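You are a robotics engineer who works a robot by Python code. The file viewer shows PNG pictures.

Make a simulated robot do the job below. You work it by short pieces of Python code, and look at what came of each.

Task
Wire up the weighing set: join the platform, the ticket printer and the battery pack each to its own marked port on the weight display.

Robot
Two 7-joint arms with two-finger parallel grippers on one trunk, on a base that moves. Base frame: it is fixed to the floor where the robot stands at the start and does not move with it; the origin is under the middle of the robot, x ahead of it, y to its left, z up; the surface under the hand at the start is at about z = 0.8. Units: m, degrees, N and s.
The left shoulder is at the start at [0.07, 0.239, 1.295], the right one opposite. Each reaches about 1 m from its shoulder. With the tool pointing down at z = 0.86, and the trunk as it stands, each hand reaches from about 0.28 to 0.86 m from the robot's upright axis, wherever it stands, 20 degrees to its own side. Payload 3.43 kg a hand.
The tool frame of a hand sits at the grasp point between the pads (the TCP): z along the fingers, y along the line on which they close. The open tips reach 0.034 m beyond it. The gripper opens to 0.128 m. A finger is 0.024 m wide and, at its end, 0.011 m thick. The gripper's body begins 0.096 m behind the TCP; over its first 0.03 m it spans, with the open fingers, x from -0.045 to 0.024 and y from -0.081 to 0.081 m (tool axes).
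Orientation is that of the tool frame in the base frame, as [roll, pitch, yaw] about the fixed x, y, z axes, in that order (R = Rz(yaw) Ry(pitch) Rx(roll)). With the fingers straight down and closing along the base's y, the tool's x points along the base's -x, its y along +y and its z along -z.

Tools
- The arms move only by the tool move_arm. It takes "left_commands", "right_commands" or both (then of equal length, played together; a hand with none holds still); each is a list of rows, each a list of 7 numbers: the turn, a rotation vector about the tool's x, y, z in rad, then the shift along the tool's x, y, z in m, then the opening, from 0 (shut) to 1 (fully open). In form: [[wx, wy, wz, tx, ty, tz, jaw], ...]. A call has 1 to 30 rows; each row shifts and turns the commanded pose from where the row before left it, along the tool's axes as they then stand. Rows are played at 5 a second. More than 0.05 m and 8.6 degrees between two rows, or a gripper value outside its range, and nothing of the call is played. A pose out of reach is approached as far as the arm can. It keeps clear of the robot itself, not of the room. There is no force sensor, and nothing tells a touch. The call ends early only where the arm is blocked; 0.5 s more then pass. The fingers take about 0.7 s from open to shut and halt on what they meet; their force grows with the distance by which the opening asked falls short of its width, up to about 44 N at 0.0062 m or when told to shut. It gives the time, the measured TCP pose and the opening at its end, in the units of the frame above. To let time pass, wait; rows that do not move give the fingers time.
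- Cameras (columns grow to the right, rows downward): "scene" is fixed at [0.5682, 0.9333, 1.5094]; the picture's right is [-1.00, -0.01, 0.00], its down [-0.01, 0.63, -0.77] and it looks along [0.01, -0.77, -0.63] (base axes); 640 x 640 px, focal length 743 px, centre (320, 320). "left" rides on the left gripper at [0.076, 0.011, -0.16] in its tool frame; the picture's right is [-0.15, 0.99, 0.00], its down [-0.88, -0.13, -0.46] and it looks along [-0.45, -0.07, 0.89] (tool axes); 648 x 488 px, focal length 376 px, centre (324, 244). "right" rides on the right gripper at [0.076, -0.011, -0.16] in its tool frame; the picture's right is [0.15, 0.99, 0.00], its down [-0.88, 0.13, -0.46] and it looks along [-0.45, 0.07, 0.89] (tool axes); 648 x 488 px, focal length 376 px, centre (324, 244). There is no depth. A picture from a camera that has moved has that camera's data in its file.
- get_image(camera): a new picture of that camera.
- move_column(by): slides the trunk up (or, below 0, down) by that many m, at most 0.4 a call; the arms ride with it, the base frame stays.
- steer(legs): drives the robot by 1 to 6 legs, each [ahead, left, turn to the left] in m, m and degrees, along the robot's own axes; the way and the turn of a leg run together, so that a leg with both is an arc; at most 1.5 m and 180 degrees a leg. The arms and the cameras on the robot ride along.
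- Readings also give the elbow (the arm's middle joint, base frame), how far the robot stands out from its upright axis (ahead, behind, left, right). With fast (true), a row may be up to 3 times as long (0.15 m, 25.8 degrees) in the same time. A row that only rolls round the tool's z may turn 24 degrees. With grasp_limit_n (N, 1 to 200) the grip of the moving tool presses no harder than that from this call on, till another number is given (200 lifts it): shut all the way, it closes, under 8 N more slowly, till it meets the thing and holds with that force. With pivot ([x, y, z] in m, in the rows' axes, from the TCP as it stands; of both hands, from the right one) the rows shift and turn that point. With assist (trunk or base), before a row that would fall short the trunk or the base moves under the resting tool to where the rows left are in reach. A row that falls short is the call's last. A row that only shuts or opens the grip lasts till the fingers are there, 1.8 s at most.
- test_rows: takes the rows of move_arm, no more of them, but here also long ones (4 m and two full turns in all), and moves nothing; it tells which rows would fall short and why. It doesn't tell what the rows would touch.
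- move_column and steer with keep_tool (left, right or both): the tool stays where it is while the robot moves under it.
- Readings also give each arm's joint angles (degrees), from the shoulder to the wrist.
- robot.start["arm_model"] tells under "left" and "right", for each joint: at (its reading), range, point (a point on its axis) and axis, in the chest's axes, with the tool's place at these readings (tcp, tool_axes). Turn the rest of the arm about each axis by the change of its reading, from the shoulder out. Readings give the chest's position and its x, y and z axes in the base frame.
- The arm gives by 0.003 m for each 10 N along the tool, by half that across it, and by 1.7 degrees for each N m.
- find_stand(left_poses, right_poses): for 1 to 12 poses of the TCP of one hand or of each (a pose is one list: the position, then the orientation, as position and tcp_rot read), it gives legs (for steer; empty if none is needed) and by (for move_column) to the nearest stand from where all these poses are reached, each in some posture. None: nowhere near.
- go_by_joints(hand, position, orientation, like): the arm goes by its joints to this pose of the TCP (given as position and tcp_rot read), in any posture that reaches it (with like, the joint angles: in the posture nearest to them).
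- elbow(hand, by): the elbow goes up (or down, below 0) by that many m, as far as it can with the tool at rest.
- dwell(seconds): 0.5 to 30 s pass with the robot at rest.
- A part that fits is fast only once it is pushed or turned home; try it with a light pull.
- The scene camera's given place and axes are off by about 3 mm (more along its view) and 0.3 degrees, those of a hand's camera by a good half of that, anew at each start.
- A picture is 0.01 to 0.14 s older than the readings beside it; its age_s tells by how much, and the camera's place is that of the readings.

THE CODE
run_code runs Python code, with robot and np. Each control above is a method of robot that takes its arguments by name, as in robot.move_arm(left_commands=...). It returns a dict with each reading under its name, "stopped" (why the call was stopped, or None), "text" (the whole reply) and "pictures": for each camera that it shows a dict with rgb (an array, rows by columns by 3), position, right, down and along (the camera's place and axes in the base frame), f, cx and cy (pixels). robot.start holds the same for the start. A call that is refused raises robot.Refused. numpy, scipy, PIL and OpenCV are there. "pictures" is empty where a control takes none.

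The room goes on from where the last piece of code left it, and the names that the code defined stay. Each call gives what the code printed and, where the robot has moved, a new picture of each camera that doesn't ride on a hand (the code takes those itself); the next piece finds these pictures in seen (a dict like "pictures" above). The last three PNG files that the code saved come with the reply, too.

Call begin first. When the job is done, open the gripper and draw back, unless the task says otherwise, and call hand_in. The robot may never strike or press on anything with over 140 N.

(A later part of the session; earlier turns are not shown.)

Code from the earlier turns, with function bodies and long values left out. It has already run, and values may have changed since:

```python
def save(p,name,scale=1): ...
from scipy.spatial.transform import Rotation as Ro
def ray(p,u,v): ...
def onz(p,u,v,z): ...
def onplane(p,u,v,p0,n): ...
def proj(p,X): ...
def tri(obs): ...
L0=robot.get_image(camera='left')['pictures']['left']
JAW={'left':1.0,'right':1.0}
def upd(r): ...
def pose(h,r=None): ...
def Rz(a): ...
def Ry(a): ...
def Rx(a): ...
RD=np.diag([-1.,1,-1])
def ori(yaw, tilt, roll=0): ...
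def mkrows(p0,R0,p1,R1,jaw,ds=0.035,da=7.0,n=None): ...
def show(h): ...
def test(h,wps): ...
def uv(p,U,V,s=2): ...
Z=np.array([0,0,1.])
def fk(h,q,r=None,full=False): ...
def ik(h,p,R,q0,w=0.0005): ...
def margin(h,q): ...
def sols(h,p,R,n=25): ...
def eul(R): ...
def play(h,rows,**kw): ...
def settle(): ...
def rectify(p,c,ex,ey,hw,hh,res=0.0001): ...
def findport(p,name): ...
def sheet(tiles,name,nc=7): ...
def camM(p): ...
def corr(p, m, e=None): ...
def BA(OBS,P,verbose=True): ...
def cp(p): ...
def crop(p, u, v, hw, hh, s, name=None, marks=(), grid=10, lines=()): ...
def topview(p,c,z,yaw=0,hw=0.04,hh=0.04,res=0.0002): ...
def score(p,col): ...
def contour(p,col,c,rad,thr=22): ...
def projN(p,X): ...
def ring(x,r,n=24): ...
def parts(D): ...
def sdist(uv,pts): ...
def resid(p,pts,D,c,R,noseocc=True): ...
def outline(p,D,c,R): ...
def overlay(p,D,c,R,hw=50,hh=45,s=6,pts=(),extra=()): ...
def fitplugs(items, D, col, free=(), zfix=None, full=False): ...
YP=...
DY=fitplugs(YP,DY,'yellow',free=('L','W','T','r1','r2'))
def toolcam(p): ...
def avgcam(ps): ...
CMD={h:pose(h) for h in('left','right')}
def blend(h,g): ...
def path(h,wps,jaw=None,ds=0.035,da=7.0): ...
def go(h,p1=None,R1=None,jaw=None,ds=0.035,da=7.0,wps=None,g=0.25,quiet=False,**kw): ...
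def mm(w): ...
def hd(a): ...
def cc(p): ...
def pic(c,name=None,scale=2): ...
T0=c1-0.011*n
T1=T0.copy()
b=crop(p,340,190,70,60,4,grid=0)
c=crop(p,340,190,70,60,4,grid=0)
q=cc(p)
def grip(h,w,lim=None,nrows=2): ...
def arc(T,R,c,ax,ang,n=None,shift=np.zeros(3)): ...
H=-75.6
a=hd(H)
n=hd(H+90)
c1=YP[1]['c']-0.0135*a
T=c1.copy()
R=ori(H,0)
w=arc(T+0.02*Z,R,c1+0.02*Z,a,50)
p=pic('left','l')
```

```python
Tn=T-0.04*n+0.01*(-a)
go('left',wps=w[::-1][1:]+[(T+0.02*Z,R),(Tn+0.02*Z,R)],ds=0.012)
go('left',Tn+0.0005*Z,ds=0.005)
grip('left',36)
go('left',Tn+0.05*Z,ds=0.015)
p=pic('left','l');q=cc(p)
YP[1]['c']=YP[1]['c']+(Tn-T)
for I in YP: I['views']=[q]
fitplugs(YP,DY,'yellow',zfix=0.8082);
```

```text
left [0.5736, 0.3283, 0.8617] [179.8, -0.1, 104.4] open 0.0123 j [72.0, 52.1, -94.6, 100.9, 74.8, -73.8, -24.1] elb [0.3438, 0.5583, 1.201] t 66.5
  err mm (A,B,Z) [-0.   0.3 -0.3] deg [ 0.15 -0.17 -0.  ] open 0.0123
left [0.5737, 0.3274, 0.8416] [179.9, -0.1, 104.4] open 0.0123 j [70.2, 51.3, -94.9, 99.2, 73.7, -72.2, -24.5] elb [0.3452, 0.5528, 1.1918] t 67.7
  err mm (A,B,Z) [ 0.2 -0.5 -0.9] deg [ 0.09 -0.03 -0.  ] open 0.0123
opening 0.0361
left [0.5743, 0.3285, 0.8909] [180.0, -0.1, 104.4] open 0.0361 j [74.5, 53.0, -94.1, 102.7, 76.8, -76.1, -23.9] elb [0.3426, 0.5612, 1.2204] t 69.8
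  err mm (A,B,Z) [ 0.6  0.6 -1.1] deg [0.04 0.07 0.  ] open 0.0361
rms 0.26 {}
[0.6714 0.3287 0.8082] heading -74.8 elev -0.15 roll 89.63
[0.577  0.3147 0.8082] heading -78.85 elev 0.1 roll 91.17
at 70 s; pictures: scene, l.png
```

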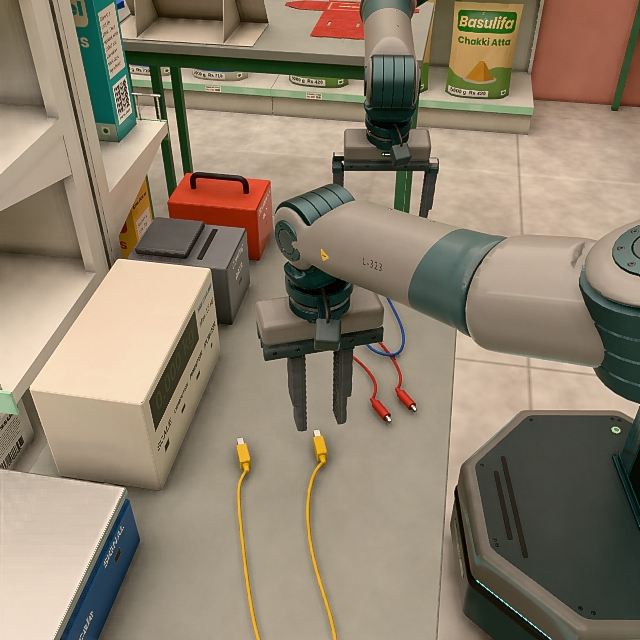

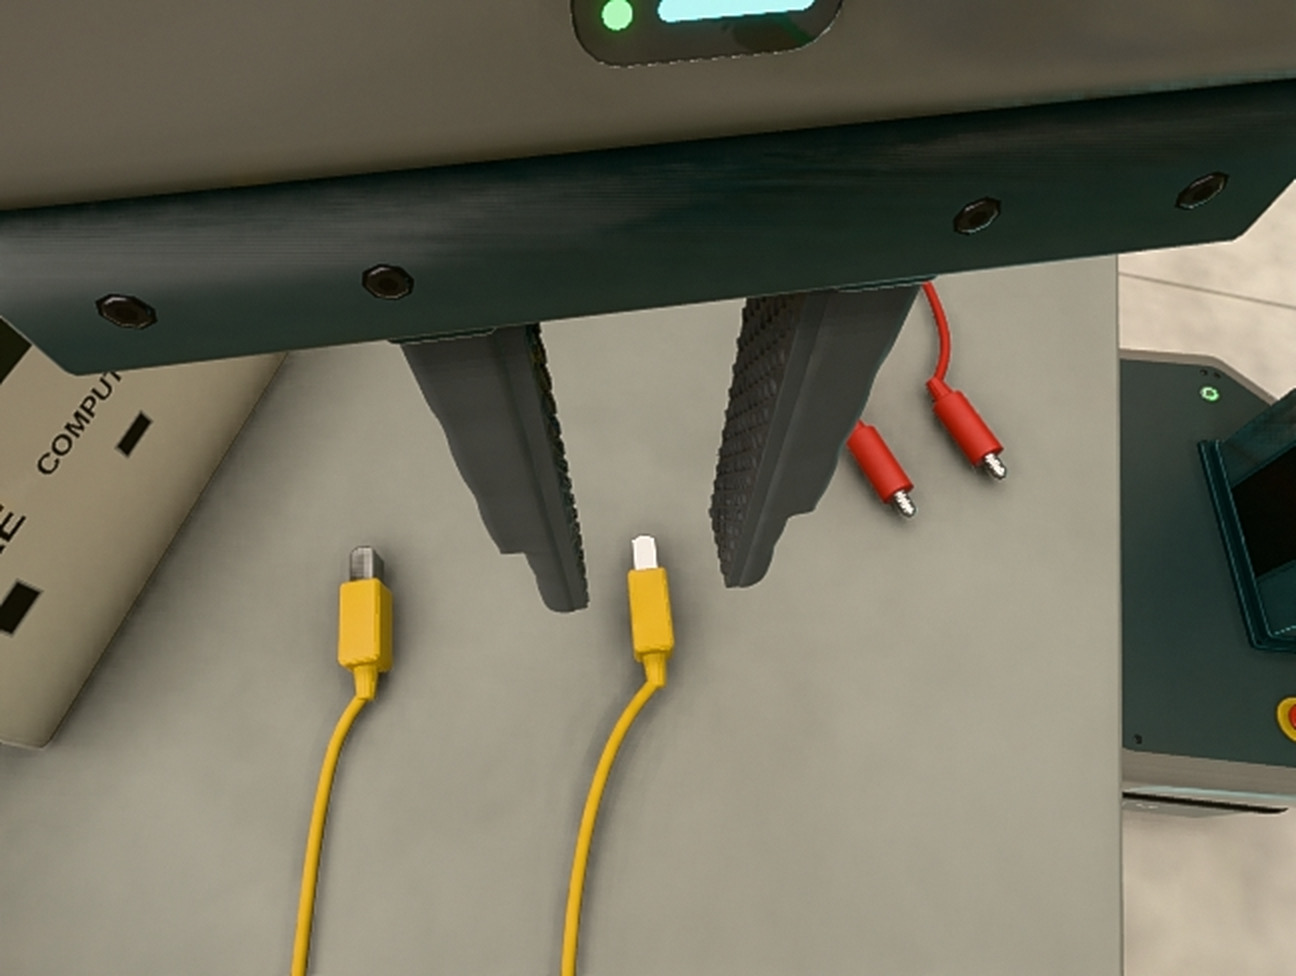

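```python
H=-75;a=hd(H);n=hd(H+90)
c0=YP[0]['c']-0.0135*a
T=c0-(0.064-0.012)*n;T[2]=0.838;R=ori(H,0)
go('left',T+0.045*Z,R,jaw=1.0);grip('left',128)
go('left',T,ds=0.012)
rows=[[0,0,0,0,-0.0025,0,mm(128-5*(i+1))] for i in range(10)]
play('left',rows);JAW['left']=mm(78);CMD['left']=(T-0.025*n,R)
go('left',wps=[(T-0.021*n,R),(T-0.021*n+0.05*Z,R)],ds=0.012)
p=pic('left','l');q=cc(p)
YP[0]['c']=YP[0]['c']-0.044*n
for I in YP: I['views']=[q]
fitplugs(YP,DY,'yellow',zfix=0.8082);
```

```text
left [0.6161, 0.3282, 0.8819] [180.0, 0.0, 105.0] open 0.128 j [74.1, 48.7, -93.0, 93.3, 78.2, -75.6, -28.8] elb [0.367, 0.5404, 1.2111] t 71.2
  err mm (A,B,Z) [-1.5 -0.3 -1.1] deg [ 0. -0.  0.] open 0.128
opening 0.128
left [0.6177, 0.328, 0.8389] [180.0, 0.0, 105.0] open 0.128 j [70.2, 47.0, -93.5, 89.7, 75.9, -72.0, -29.8] elb [0.3652, 0.5311, 1.189] t 73.0
  err mm (A,B,Z) [ 0.1 -0.3  0.9] deg [ 0. -0.  0.] open 0.128
left [0.5976, 0.3233, 0.8867] [-179.8, 0.1, 104.8] open 0.0775 j [74.0, 50.3, -92.8, 97.7, 77.7, -76.4, -26.0] elb [0.3556, 0.5501, 1.2124] t 77.5
  err mm (A,B,Z) [ 0.1  0.5 -1.3] deg [-0.15  0.17 -0.2 ] open 0.0775
rms 0.31 {}
[0.6259 0.3255 0.8081] heading -90.43 elev 0.12 roll 92.03
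[0.5765 0.3151 0.8081] heading -79.14 elev 0.08 roll 89.81
at 77 s; pictures: scene, l.png
```

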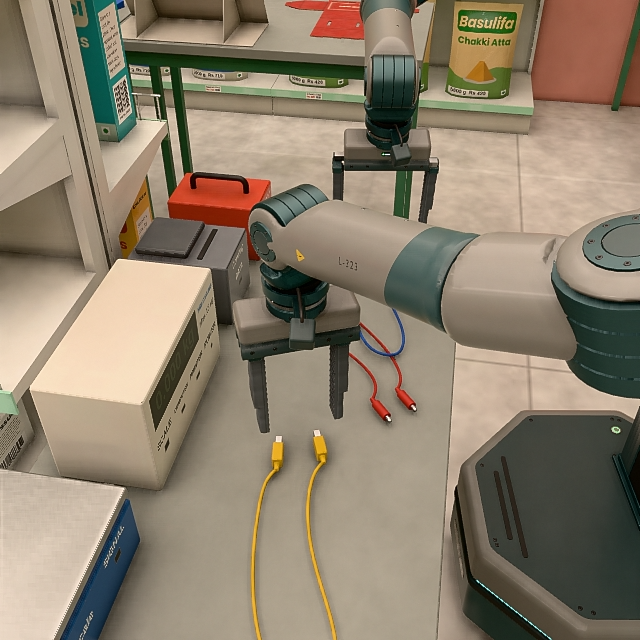

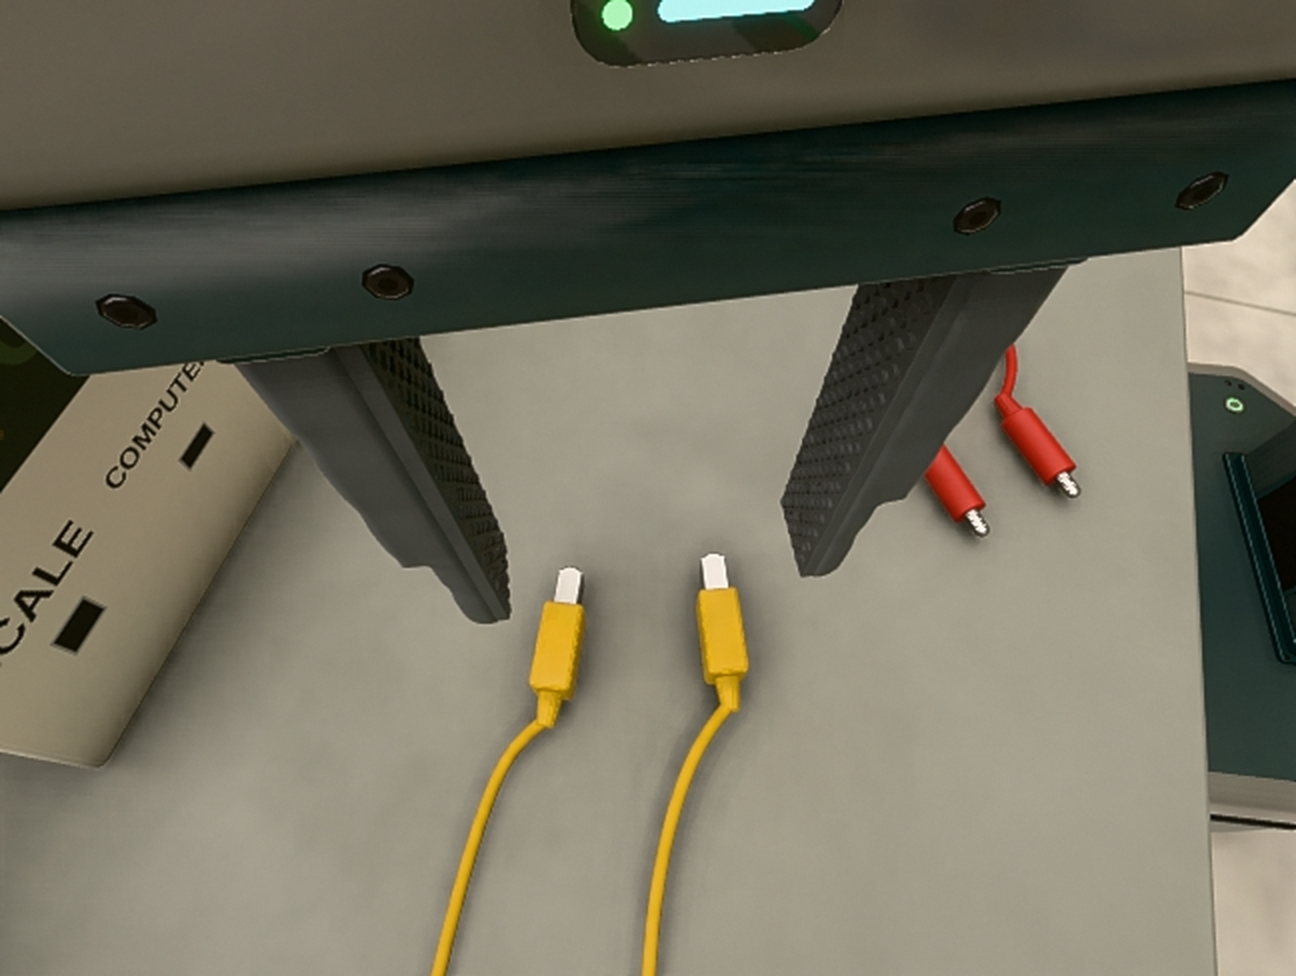

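```python
print('feet',onz(L0,220/1.5,168/1.5,0),onz(L0,600/1.5,175/1.5,0),'corner',onz(L0,800/1.5,245/1.5,0.8),onz(L0,10/1.5,228/1.5,0.8))
go('left',wps=[(CMD['left'][0]+0.08*Z,None),([0.52,0.30,1.0],ori(-20,10))])
go('right',wps=[(CMD['right'][0]+0.08*Z,None),([0.50,-0.12,1.0],ori(-45,0))])
r=upd(robot.steer(legs=[[0.03,0.33,0]]));print(r['text'])
CMD={h:pose(h) for h in('left','right')}
```

```text
feet [ 0.3948 -0.1377  0.    ] [0.5325 0.7003 0.    ] corner [0.4847 0.7463 0.8   ] [0.3632 0.0243 0.8   ]
left [0.5203, 0.298, 0.9998] [179.9, 10.3, 160.2] open 0.0775 j [78.6, 61.5, -86.2, 125.4, 74.6, -80.7, 44.7] elb [0.2997, 0.6011, 1.2503] t 80.3
  err mm (A,B,Z) [ 0.6 -1.9 -0.2] deg [-0.01 -0.32  0.22] open 0.0775
right [0.4979, -0.1213, 0.9998] [179.6, -0.3, 135.0] open 0.128 j [81.4, 34.9, -89.0, 120.9, -98.5, 89.7, -49.1] elb [0.4395, -0.4555, 1.241] t 82.8
  err mm (A,B,Z) [-1.9 -1.6 -0.2] deg [ 0.49 -0.07 -0.  ] open 0.128
clock: 85.1
left_position: [0.55, 0.6253, 1.0007]
left_tcp_rot: [179.8, 10.2, 160.0]
left_opening: 0.0775
left_joint angles: [78.5, 61.3, -86.3, 125.3, 74.4, -80.7, 44.8]
left_elbow: [0.3299, 0.9267, 1.2516]
right_position: [0.5275, 0.205, 1.0007]
right_tcp_rot: [179.5, -0.2, 135.0]
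right_opening: 0.128
right_joint angles: [81.3, 34.9, -89.0, 120.9, -98.5, 89.7, -49.1]
right_elbow: [0.4683, -0.1319, 1.2428]
trunk travel left (down, up): [-0.777, 0.163]
robot x, y, heading: [0.0265, 0.324, -0.1]
stands out: [0.564, 0.299, 0.669, 0.526]
chest position: [0.0342, 0.328, 1.2964]
chest axes: [[1.0, -0.0006, -0.0038], [0.0006, 1.0, 0.0011], [0.0038, -0.0011, 1.0]]
at 85 s; pictures: scene
```

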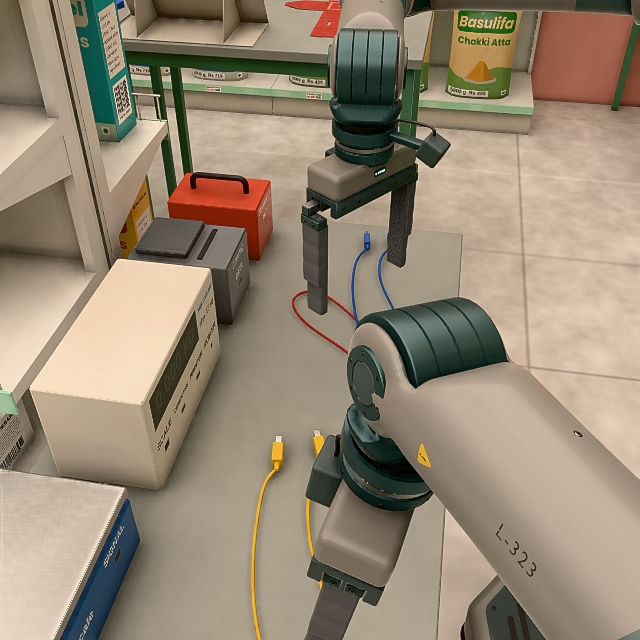

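```python
def heading(I): return float(np.degrees(np.arctan2(I['R'][1,0],I['R'][0,0])))
def nosepose(I,z=0.8365):
    H=heading(I);T=I['c']+hd(H)*0.0138;T[2]=z;return T,ori(H,0)
T,R=nosepose(YP[0])
Hc=np.array([0.61,0.42,0.885]);Hh=-30;rho=45
RG=ori(Hh,0,rho);cG=R.T@(YP[0]['c']-T);TG=Hc-RG@cG
test('right',[(T+0.05*Z,R),(T,R),(T+0.05*Z,R),(TG,RG)])
go('right',wps=[(T+0.09*Z,R),(T+0.03*Z,R)],jaw=mm(32));settle();blend('right',0.4)
p=pic('right','r');q=cc(p)
for I in YP: I['views']=[q]
fitplugs(YP,DY,'yellow',zfix=0.8082);
```

```text
every row is in reach
right [0.6279, 0.3135, 0.8654] [-179.9, 0.3, 89.9] open 0.0314 j [70.5, 15.8, -91.1, 87.7, -108.8, 83.2, -16.6] elb [0.4958, 0.0021, 1.1575] t 87.5
  err mm (A,B,Z) [ 1.8  2.1 -1.1] deg [-0.3   0.1   0.33] open 0.0314
rms 0.28 {}
[0.6252 0.3248 0.8083] heading -90.71 elev -0.07 roll 88.52
[0.5761 0.3143 0.8083] heading -78.92 elev -0.3 roll 91.37
at 88 s; pictures: scene, r.png
```

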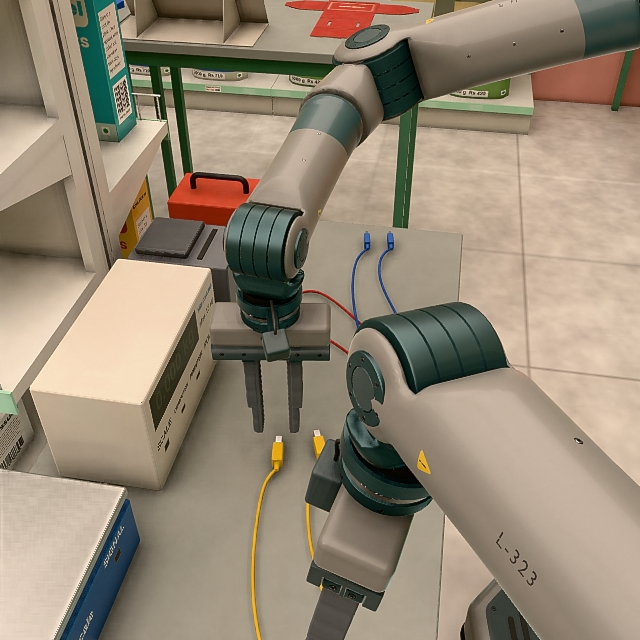

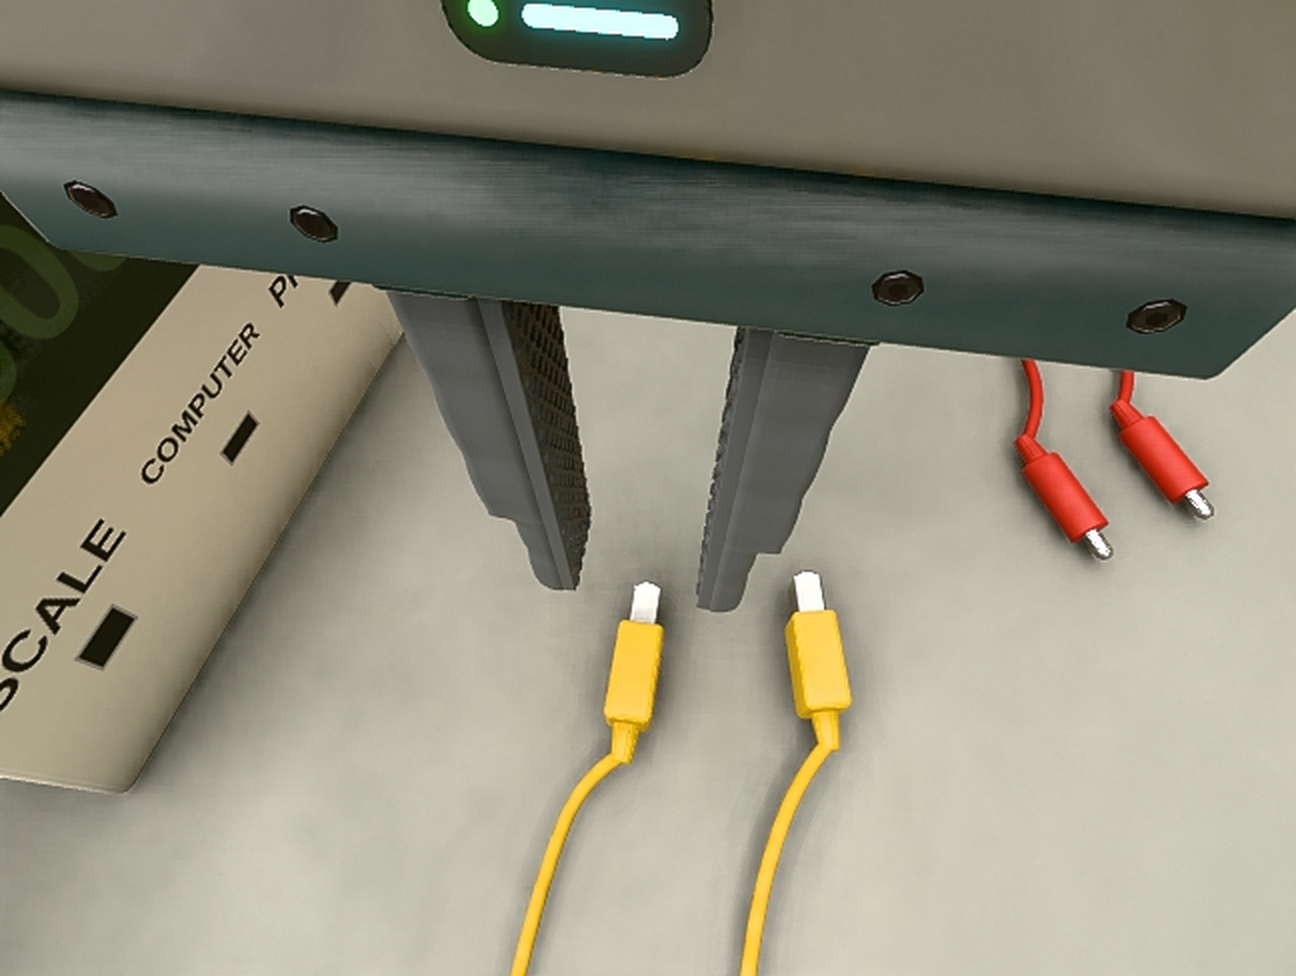

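```python
T,R=nosepose(YP[0])
go('right',T,R,ds=0.008)
p=pic('right');a1=crop(p,324,180,70,70,4,grid=0)
grip('right',0,25)
go('right',T+0.04*Z,ds=0.01)
p=pic('right');a2=crop(p,324,180,70,70,4,grid=0);sheet([a1,a2],'t',2)
cG=R.T@(YP[0]['c']-T);RpG=R.T@Rz(heading(YP[0]))@Rx(90);print(cG)
```

```text
right [0.6252, 0.3112, 0.838] [-179.9, 0.0, 89.2] open 0.0314 j [68.2, 15.7, -91.9, 85.9, -110.5, 80.8, -17.1] elb [0.4925, 0.0056, 1.1413] t 89.4
  err mm (A,B,Z) [0.2 0.2 1.5] deg [ 0.    0.1  -0.09] open 0.0314
opening 0.0069
right [0.6254, 0.3113, 0.8773] [-179.8, 0.1, 89.1] open 0.0001 j [71.1, 16.5, -90.5, 89.1, -108.1, 84.0, -15.6] elb [0.4971, -0.0017, 1.1612] t 92.5
  err mm (A,B,Z) [0.4 0.3 0.8] deg [-0.1   0.18 -0.17] open 0.0001
[0.0138 0.     0.0282]
at 93 s; pictures: scene, t.png
```

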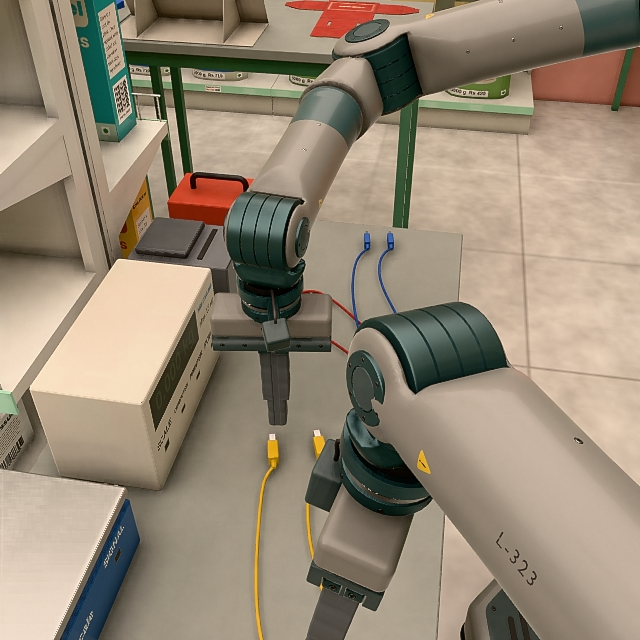

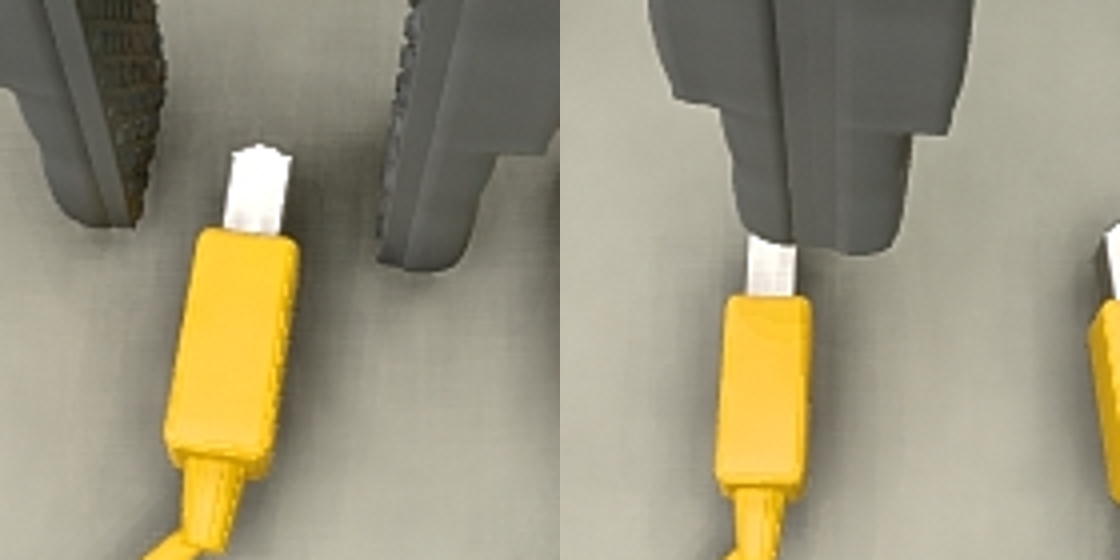

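```python
grip('right',32)
p=pic('right','r');q=cc(p)
for I in YP: I['views']=[q]
fitplugs(YP,DY,'yellow',zfix=0.8082);
sheet([overlay(q,DY,I['c'],I['R']) for I in YP],'t',2)
```

```text
opening 0.0321
rms 0.27 {}
[0.6326 0.322  0.8083] heading -84.48 elev -0.01 roll 88.91
[0.5764 0.3149 0.8083] heading -78.88 elev -0.14 roll 91.32
at 93 s; pictures: scene, r.png, t.png
```

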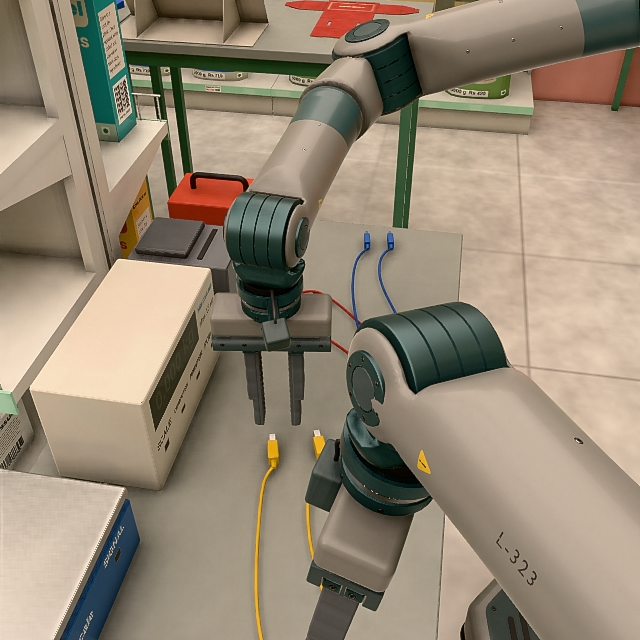

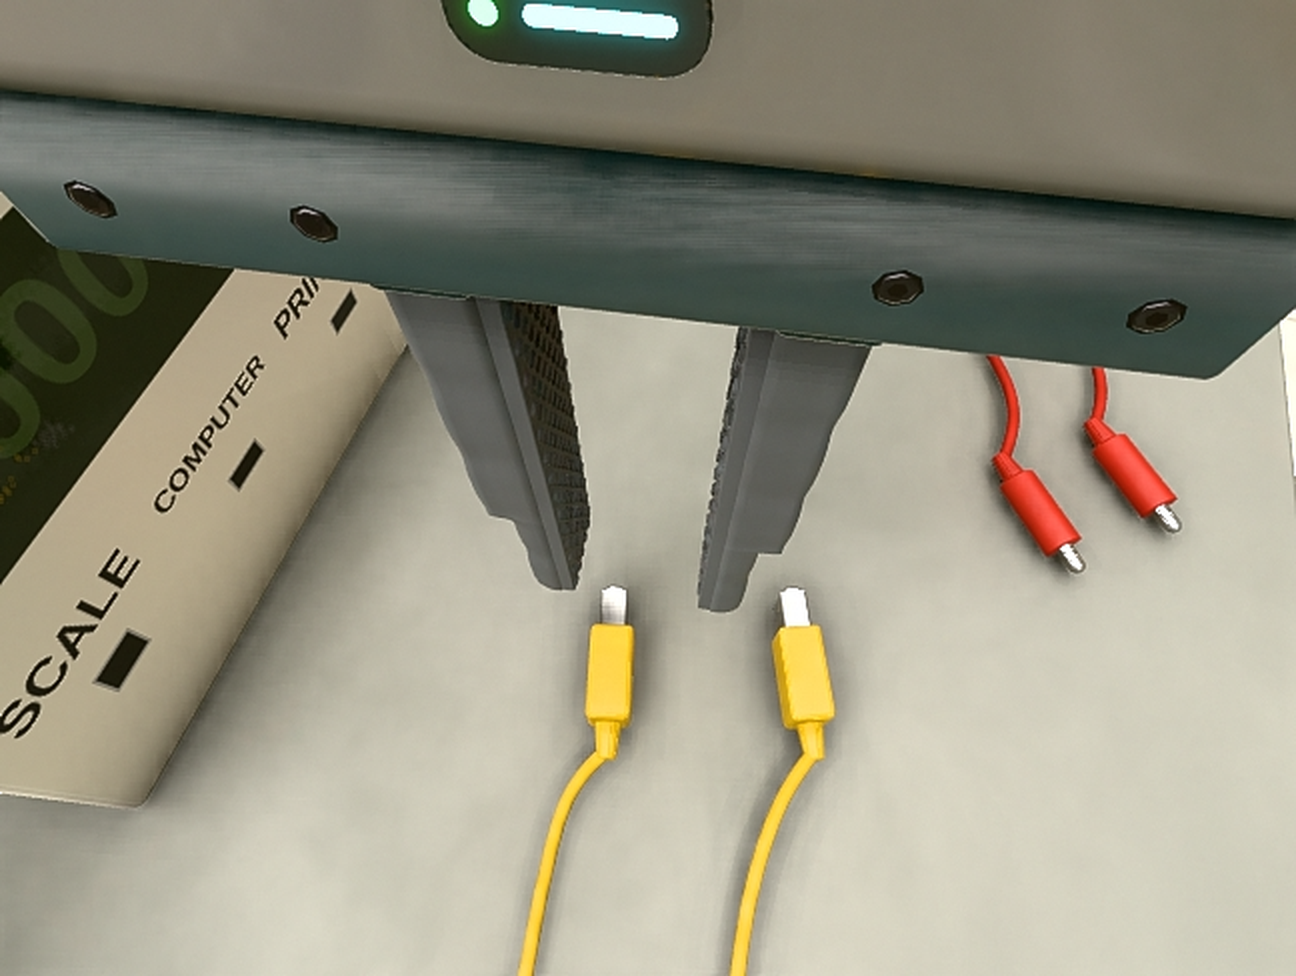

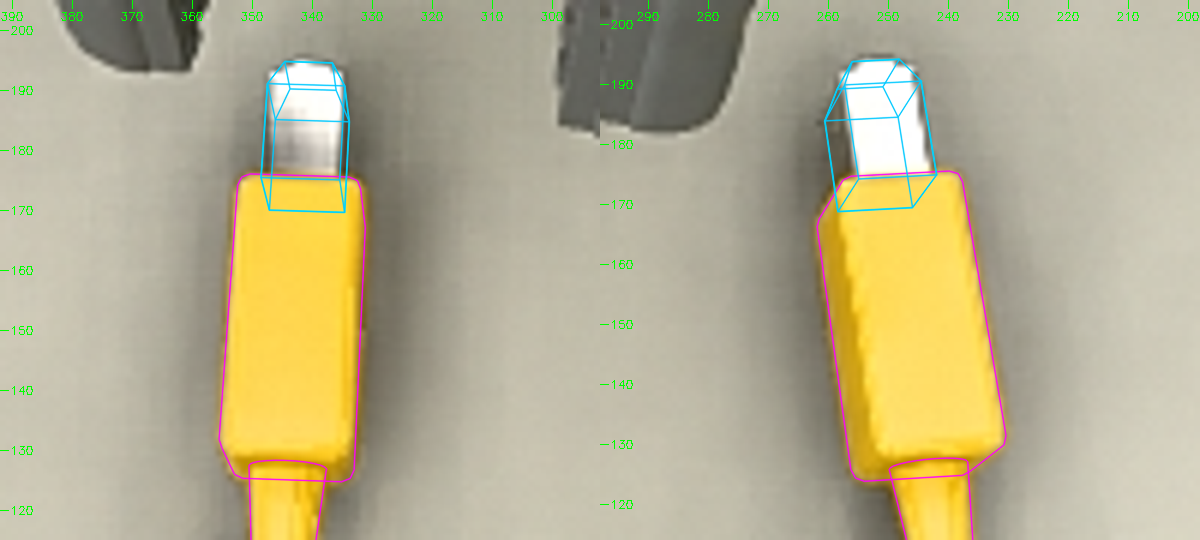

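```python
def nosepose(I,z=0.8368):
    H=heading(I);T=I['c']+hd(H)*0.003;T[2]=z;return T,ori(H,0)
T,R=nosepose(YP[0])
go('right',wps=[(T+0.025*Z,R),(T,R)],ds=0.008)
grip('right',0,25)
p=pic('right');a1=crop(p,324,180,70,70,4,grid=0)
go('right',T+0.015*Z,ds=0.005)
p=pic('right');a2=crop(p,324,180,70,70,4,grid=0);sheet([a1,a2],'t',2)
cG=R.T@(YP[0]['c']-T);RpG=R.T@Rz(heading(YP[0]))@Rx(90);print(cG)
```

```text
right [0.6327, 0.319, 0.8369] [-179.8, 0.0, 95.4] open 0.0321 j [68.8, 14.3, -92.4, 83.5, -109.8, 80.3, -24.1] elb [0.4933, 0.0145, 1.1404] t 95.2
  err mm (A,B,Z) [-0.2 -0.   0.1] deg [-0.02  0.2  -0.12] open 0.0321
opening 0.012
right [0.6334, 0.3193, 0.8499] [-179.8, 0.1, 95.3] open 0.012 j [69.8, 14.7, -92.0, 85.0, -109.1, 81.3, -23.3] elb [0.4964, 0.0137, 1.1504] t 98.0
  err mm (A,B,Z) [ 0.4  0.4 -1.9] deg [-0.11  0.14 -0.19] open 0.012
[ 0.003  -0.      0.0285]
at 98 s; pictures: scene, t.png
```

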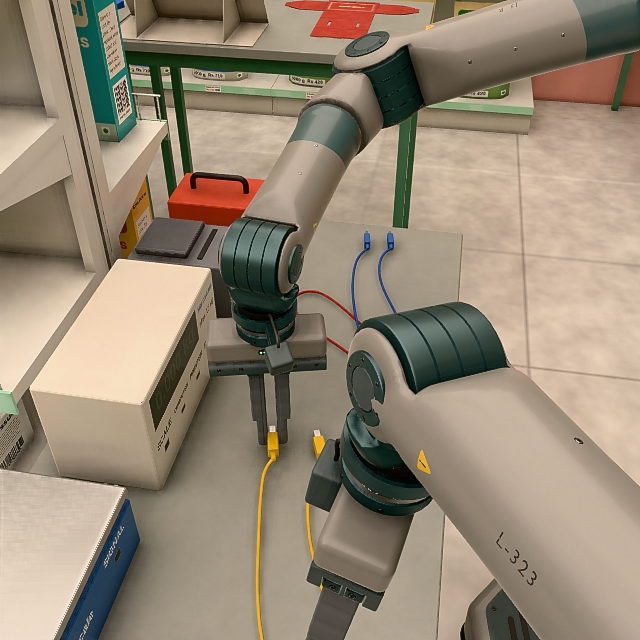

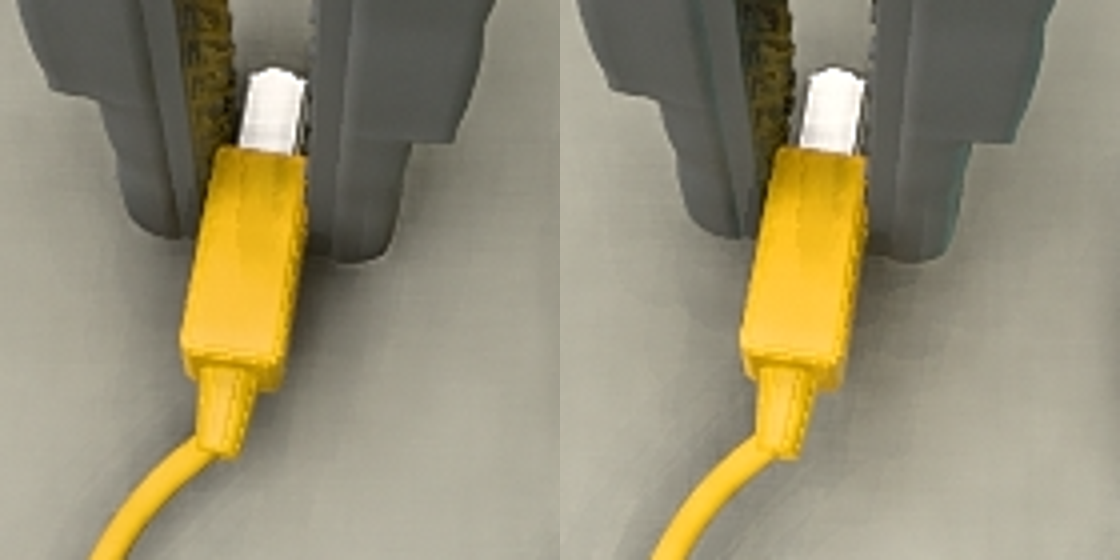

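```python
Hc=np.array([0.63,0.42,0.875]);Hh=-35;rho=45
RG=ori(Hh,0,rho);TG=Hc-RG@cG
TILT=10
def recvpose(c,Rp,tilt=TILT,back=0.0255,zt=0.022):
    # Rp: plug frame, flat with z 'up' for the receiver
    RT=Rp@Ry(-tilt)@RD
    return c-Rp[:,0]*back-RT[:,2]*zt,RT
Rp=RG@RpG@Rx(180);print(Rp)
TT,RT=recvpose(Hc,Rp)
test('left',[(TT-RT[:,2]*0.12,RT),(TT,RT)])
go('right',wps=[(T+0.05*Z,R),(TG,RG)],ds=0.012,da=4)
go('left',TT-RT[:,2]*0.06,RT,jaw=mm(40));settle();blend('left',0.3);blend('right',0.3)
pl=pic('left','l');pr=pic('right','r')
```

```text
[[ 0.8192  0.4056  0.4056]
 [-0.5736  0.5792  0.5792]
 [ 0.     -0.7071  0.7071]]
every row is in reach
right [0.6197, 0.4011, 0.8956] [134.9, -0.1, 144.8] open 0.012 j [65.0, 25.2, -95.3, 107.5, -147.0, 45.5, -45.2] elb [0.462, -0.0638, 1.1244] t 102.4
  err mm (A,B,Z) [-1.1 -0.8  0.4] deg [ 0.14  0.02 -0.2 ] open 0.012
left [0.6297, 0.4926, 0.932] [-134.3, 7.2, 152.1] open 0.0478 j [63.2, 42.1, -76.1, 81.7, 117.2, -72.3, -3.1] elb [0.4051, 0.8333, 1.1544] t 104.6
  err mm (A,B,Z) [-1.   2.9 -0.1] deg [-0.3  -0.01 -0.04] open 0.0478
at 105 s; pictures: scene, l.png, r.png
```

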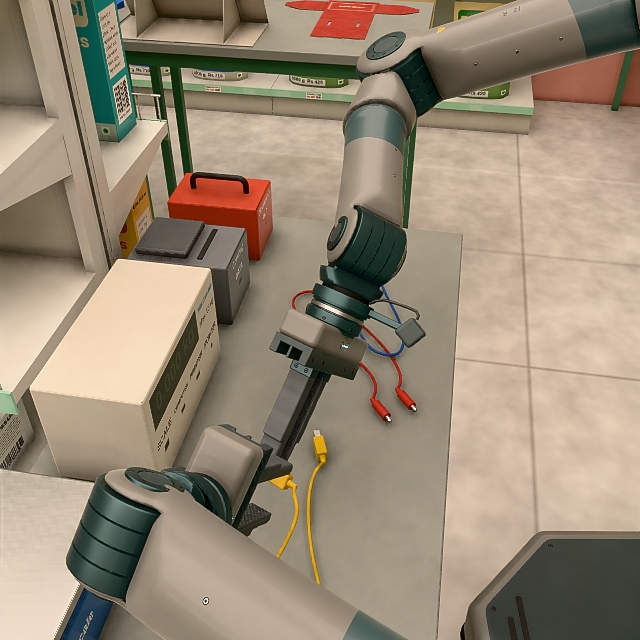

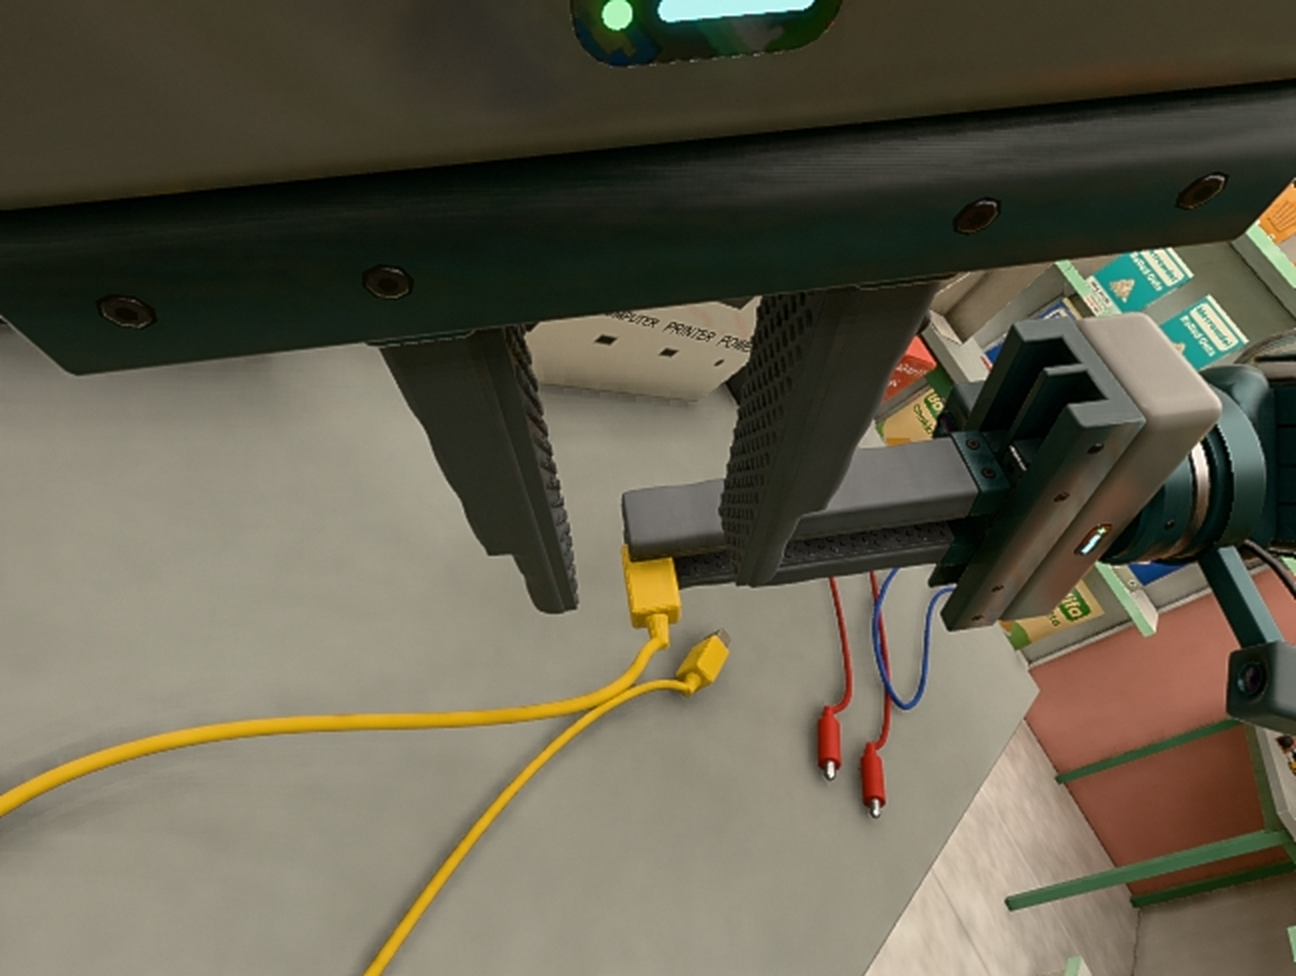

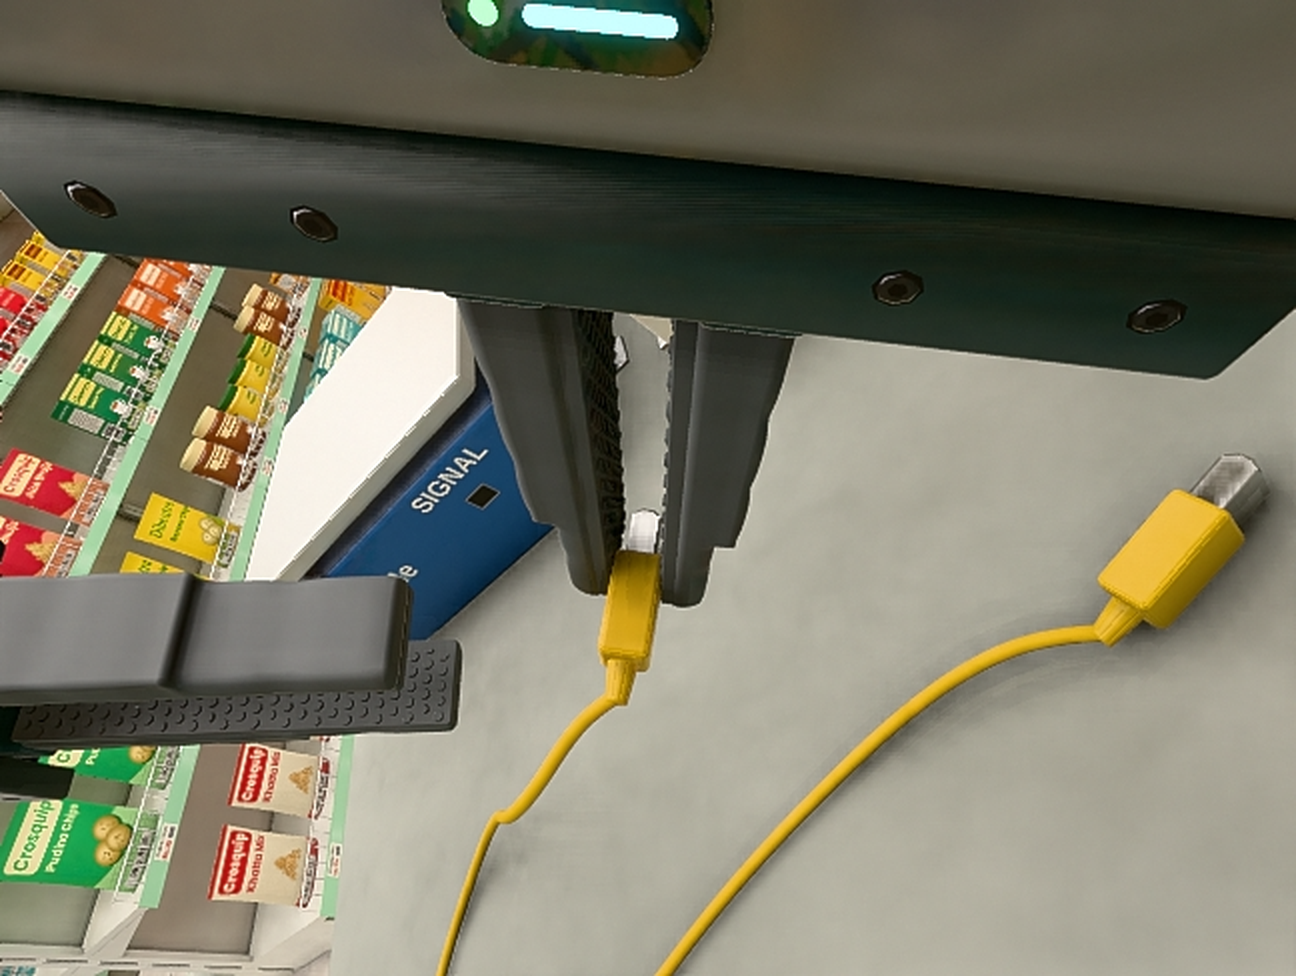

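```python
show('left');print(CMD['left'][0]);
Tg,Rg=CMD['right']
I=dict(c=Tg+Rg@cG,R=Rg@RpG@Rx(180),views=[cc(pl),cc(pr)]);print(I['c'])
fitplugs([I],DY,'yellow',full=True)
sheet([overlay(q,DY,I['c'],I['R']) for q in I['views']],'t',2)
```

```text
left [0.6301, 0.4923, 0.9317] [-134.2, 7.2, 152.1] open 0.0417 j [63.1, 42.1, -76.0, 81.7, 117.3, -72.3, -3.3] elb [0.4051, 0.8333, 1.1544] t 105.1
[0.6301 0.4909 0.932 ]
[0.6296 0.4203 0.8753]
rms 0.43 {}
[0.6295 0.4199 0.8758] heading -35.25 elev -0.16 roll -44.45
at 105 s; pictures: t.png
```

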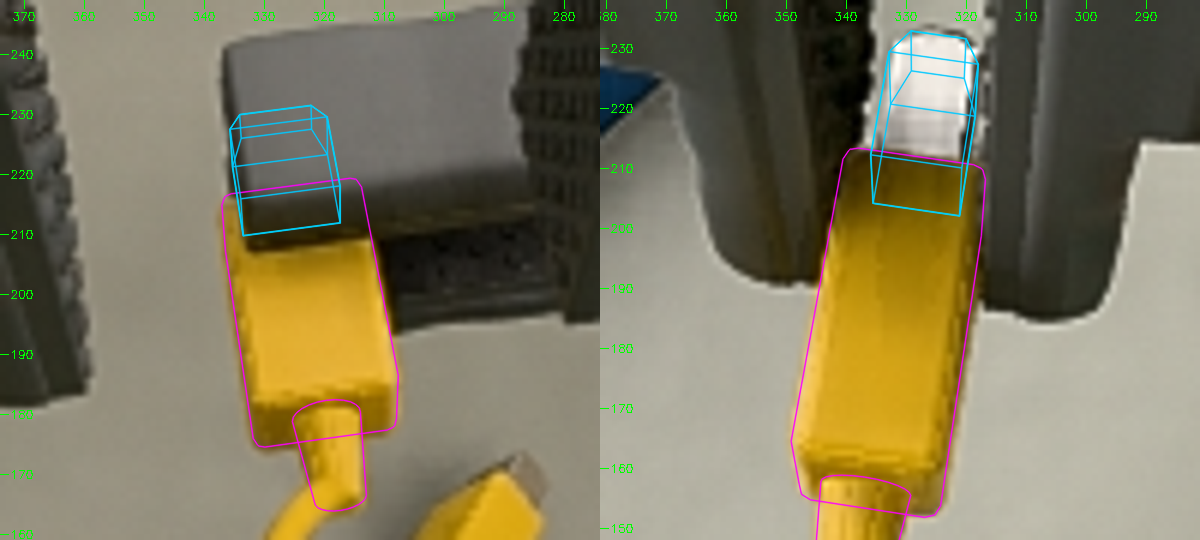

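```python
Tg,Rg=CMD['right'];Rp=Rg@RpG@Rx(180);cpl=I['c'].copy()
TT,RT=recvpose(cpl,Rp)
go('left',TT-RT[:,2]*0.025,RT,ds=0.01,jaw=mm(36))
go('left',TT,RT,ds=0.005)
pl=pic('left');pr=pic('right')
sheet([crop(pl,324,200,90,80,4,grid=0),crop(pr,334,190,90,80,4,grid=0)],'t',2)
```

```text
left [0.6211, 0.4657, 0.9085] [-134.6, 6.9, 152.1] open 0.0356 j [62.0, 40.2, -78.1, 82.4, 115.8, -68.9, -2.1] elb [0.4108, 0.8232, 1.1403] t 106.5
  err mm (A,B,Z) [ 0.3 -0.2 -0.1] deg [0.06 0.09 0.09] open 0.0356
left [0.614, 0.4506, 0.8919] [-134.6, 6.9, 152.1] open 0.0356 j [60.7, 38.9, -78.6, 82.7, 114.4, -66.9, -1.3] elb [0.4106, 0.8094, 1.1285] t 107.8
  err mm (A,B,Z) [-0.6  1.3  0.7] deg [0.06 0.09 0.09] open 0.0356
at 108 s; pictures: scene, t.png
```

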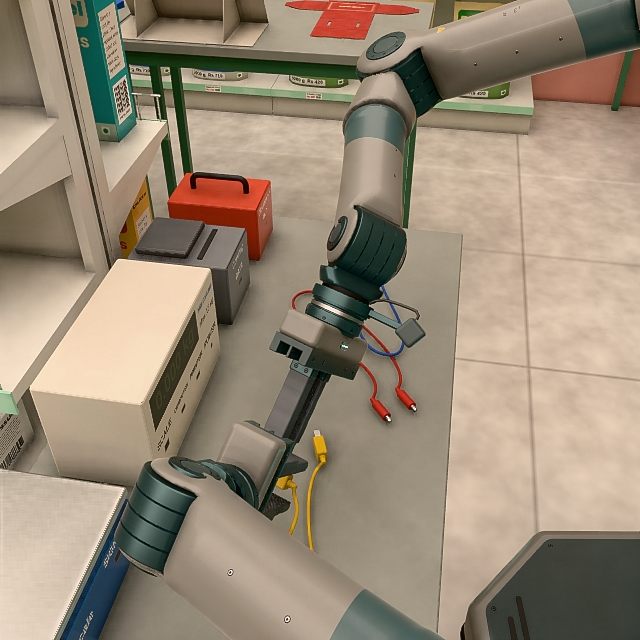

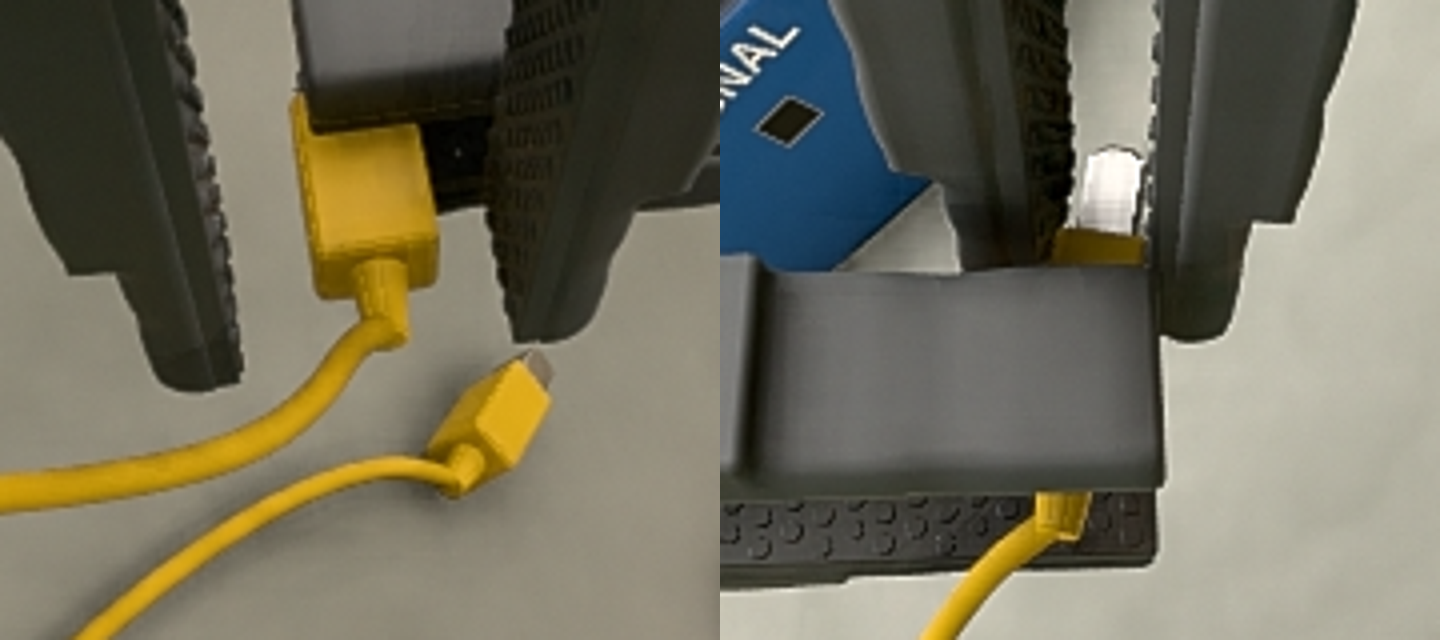

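```python
r=grip('left',0,20)
assert 0.012<r['left_opening']<0.018
grip('right',30)
grip('left',0,200)
Tg,Rg=CMD['right']
go('right',wps=[(Tg+Rp[:,0]*0.006-Rg[:,2]*0.004,Rg),(Tg+Rp[:,0]*0.008-Rg[:,2]*0.05,Rg)],ds=0.008)
settle();pl=pic('left','l');pr=pic('right','r')
I=dict(c=cpl.copy(),R=Rp.copy(),views=[cc(pl),cc(pr)])
fitplugs([I],DY,'yellow',full=True)
sheet([overlay(q,DY,I['c'],I['R']) for q in I['views']],'t',2)
Tt,Rt=CMD['left'];print(Rt.T@(I['c']-Tt),Rt.T@I['R'])
```

```text
opening 0.016
opening 0.0301
opening 0.0158
right [0.6064, 0.3681, 0.9319] [135.0, 0.0, 144.7] open 0.0301 j [68.1, 30.4, -95.2, 114.9, -145.0, 47.6, -44.4] elb [0.4578, -0.1001, 1.1507] t 113.1
  err mm (A,B,Z) [-0.3 -0.4  1.1] deg [-0.04 -0.03 -0.2 ] open 0.0301
rms 0.74 {}
[0.6278 0.4187 0.8764] heading -39.77 elev 0.79 roll -49.64
[-0.0245 -0.0018  0.0276] [[-0.9732 -0.049  -0.2248]
 [-0.0685  0.9944  0.0799]
 [ 0.2196  0.0931 -0.9711]]
at 114 s; pictures: scene, l.png, r.png, t.png
```

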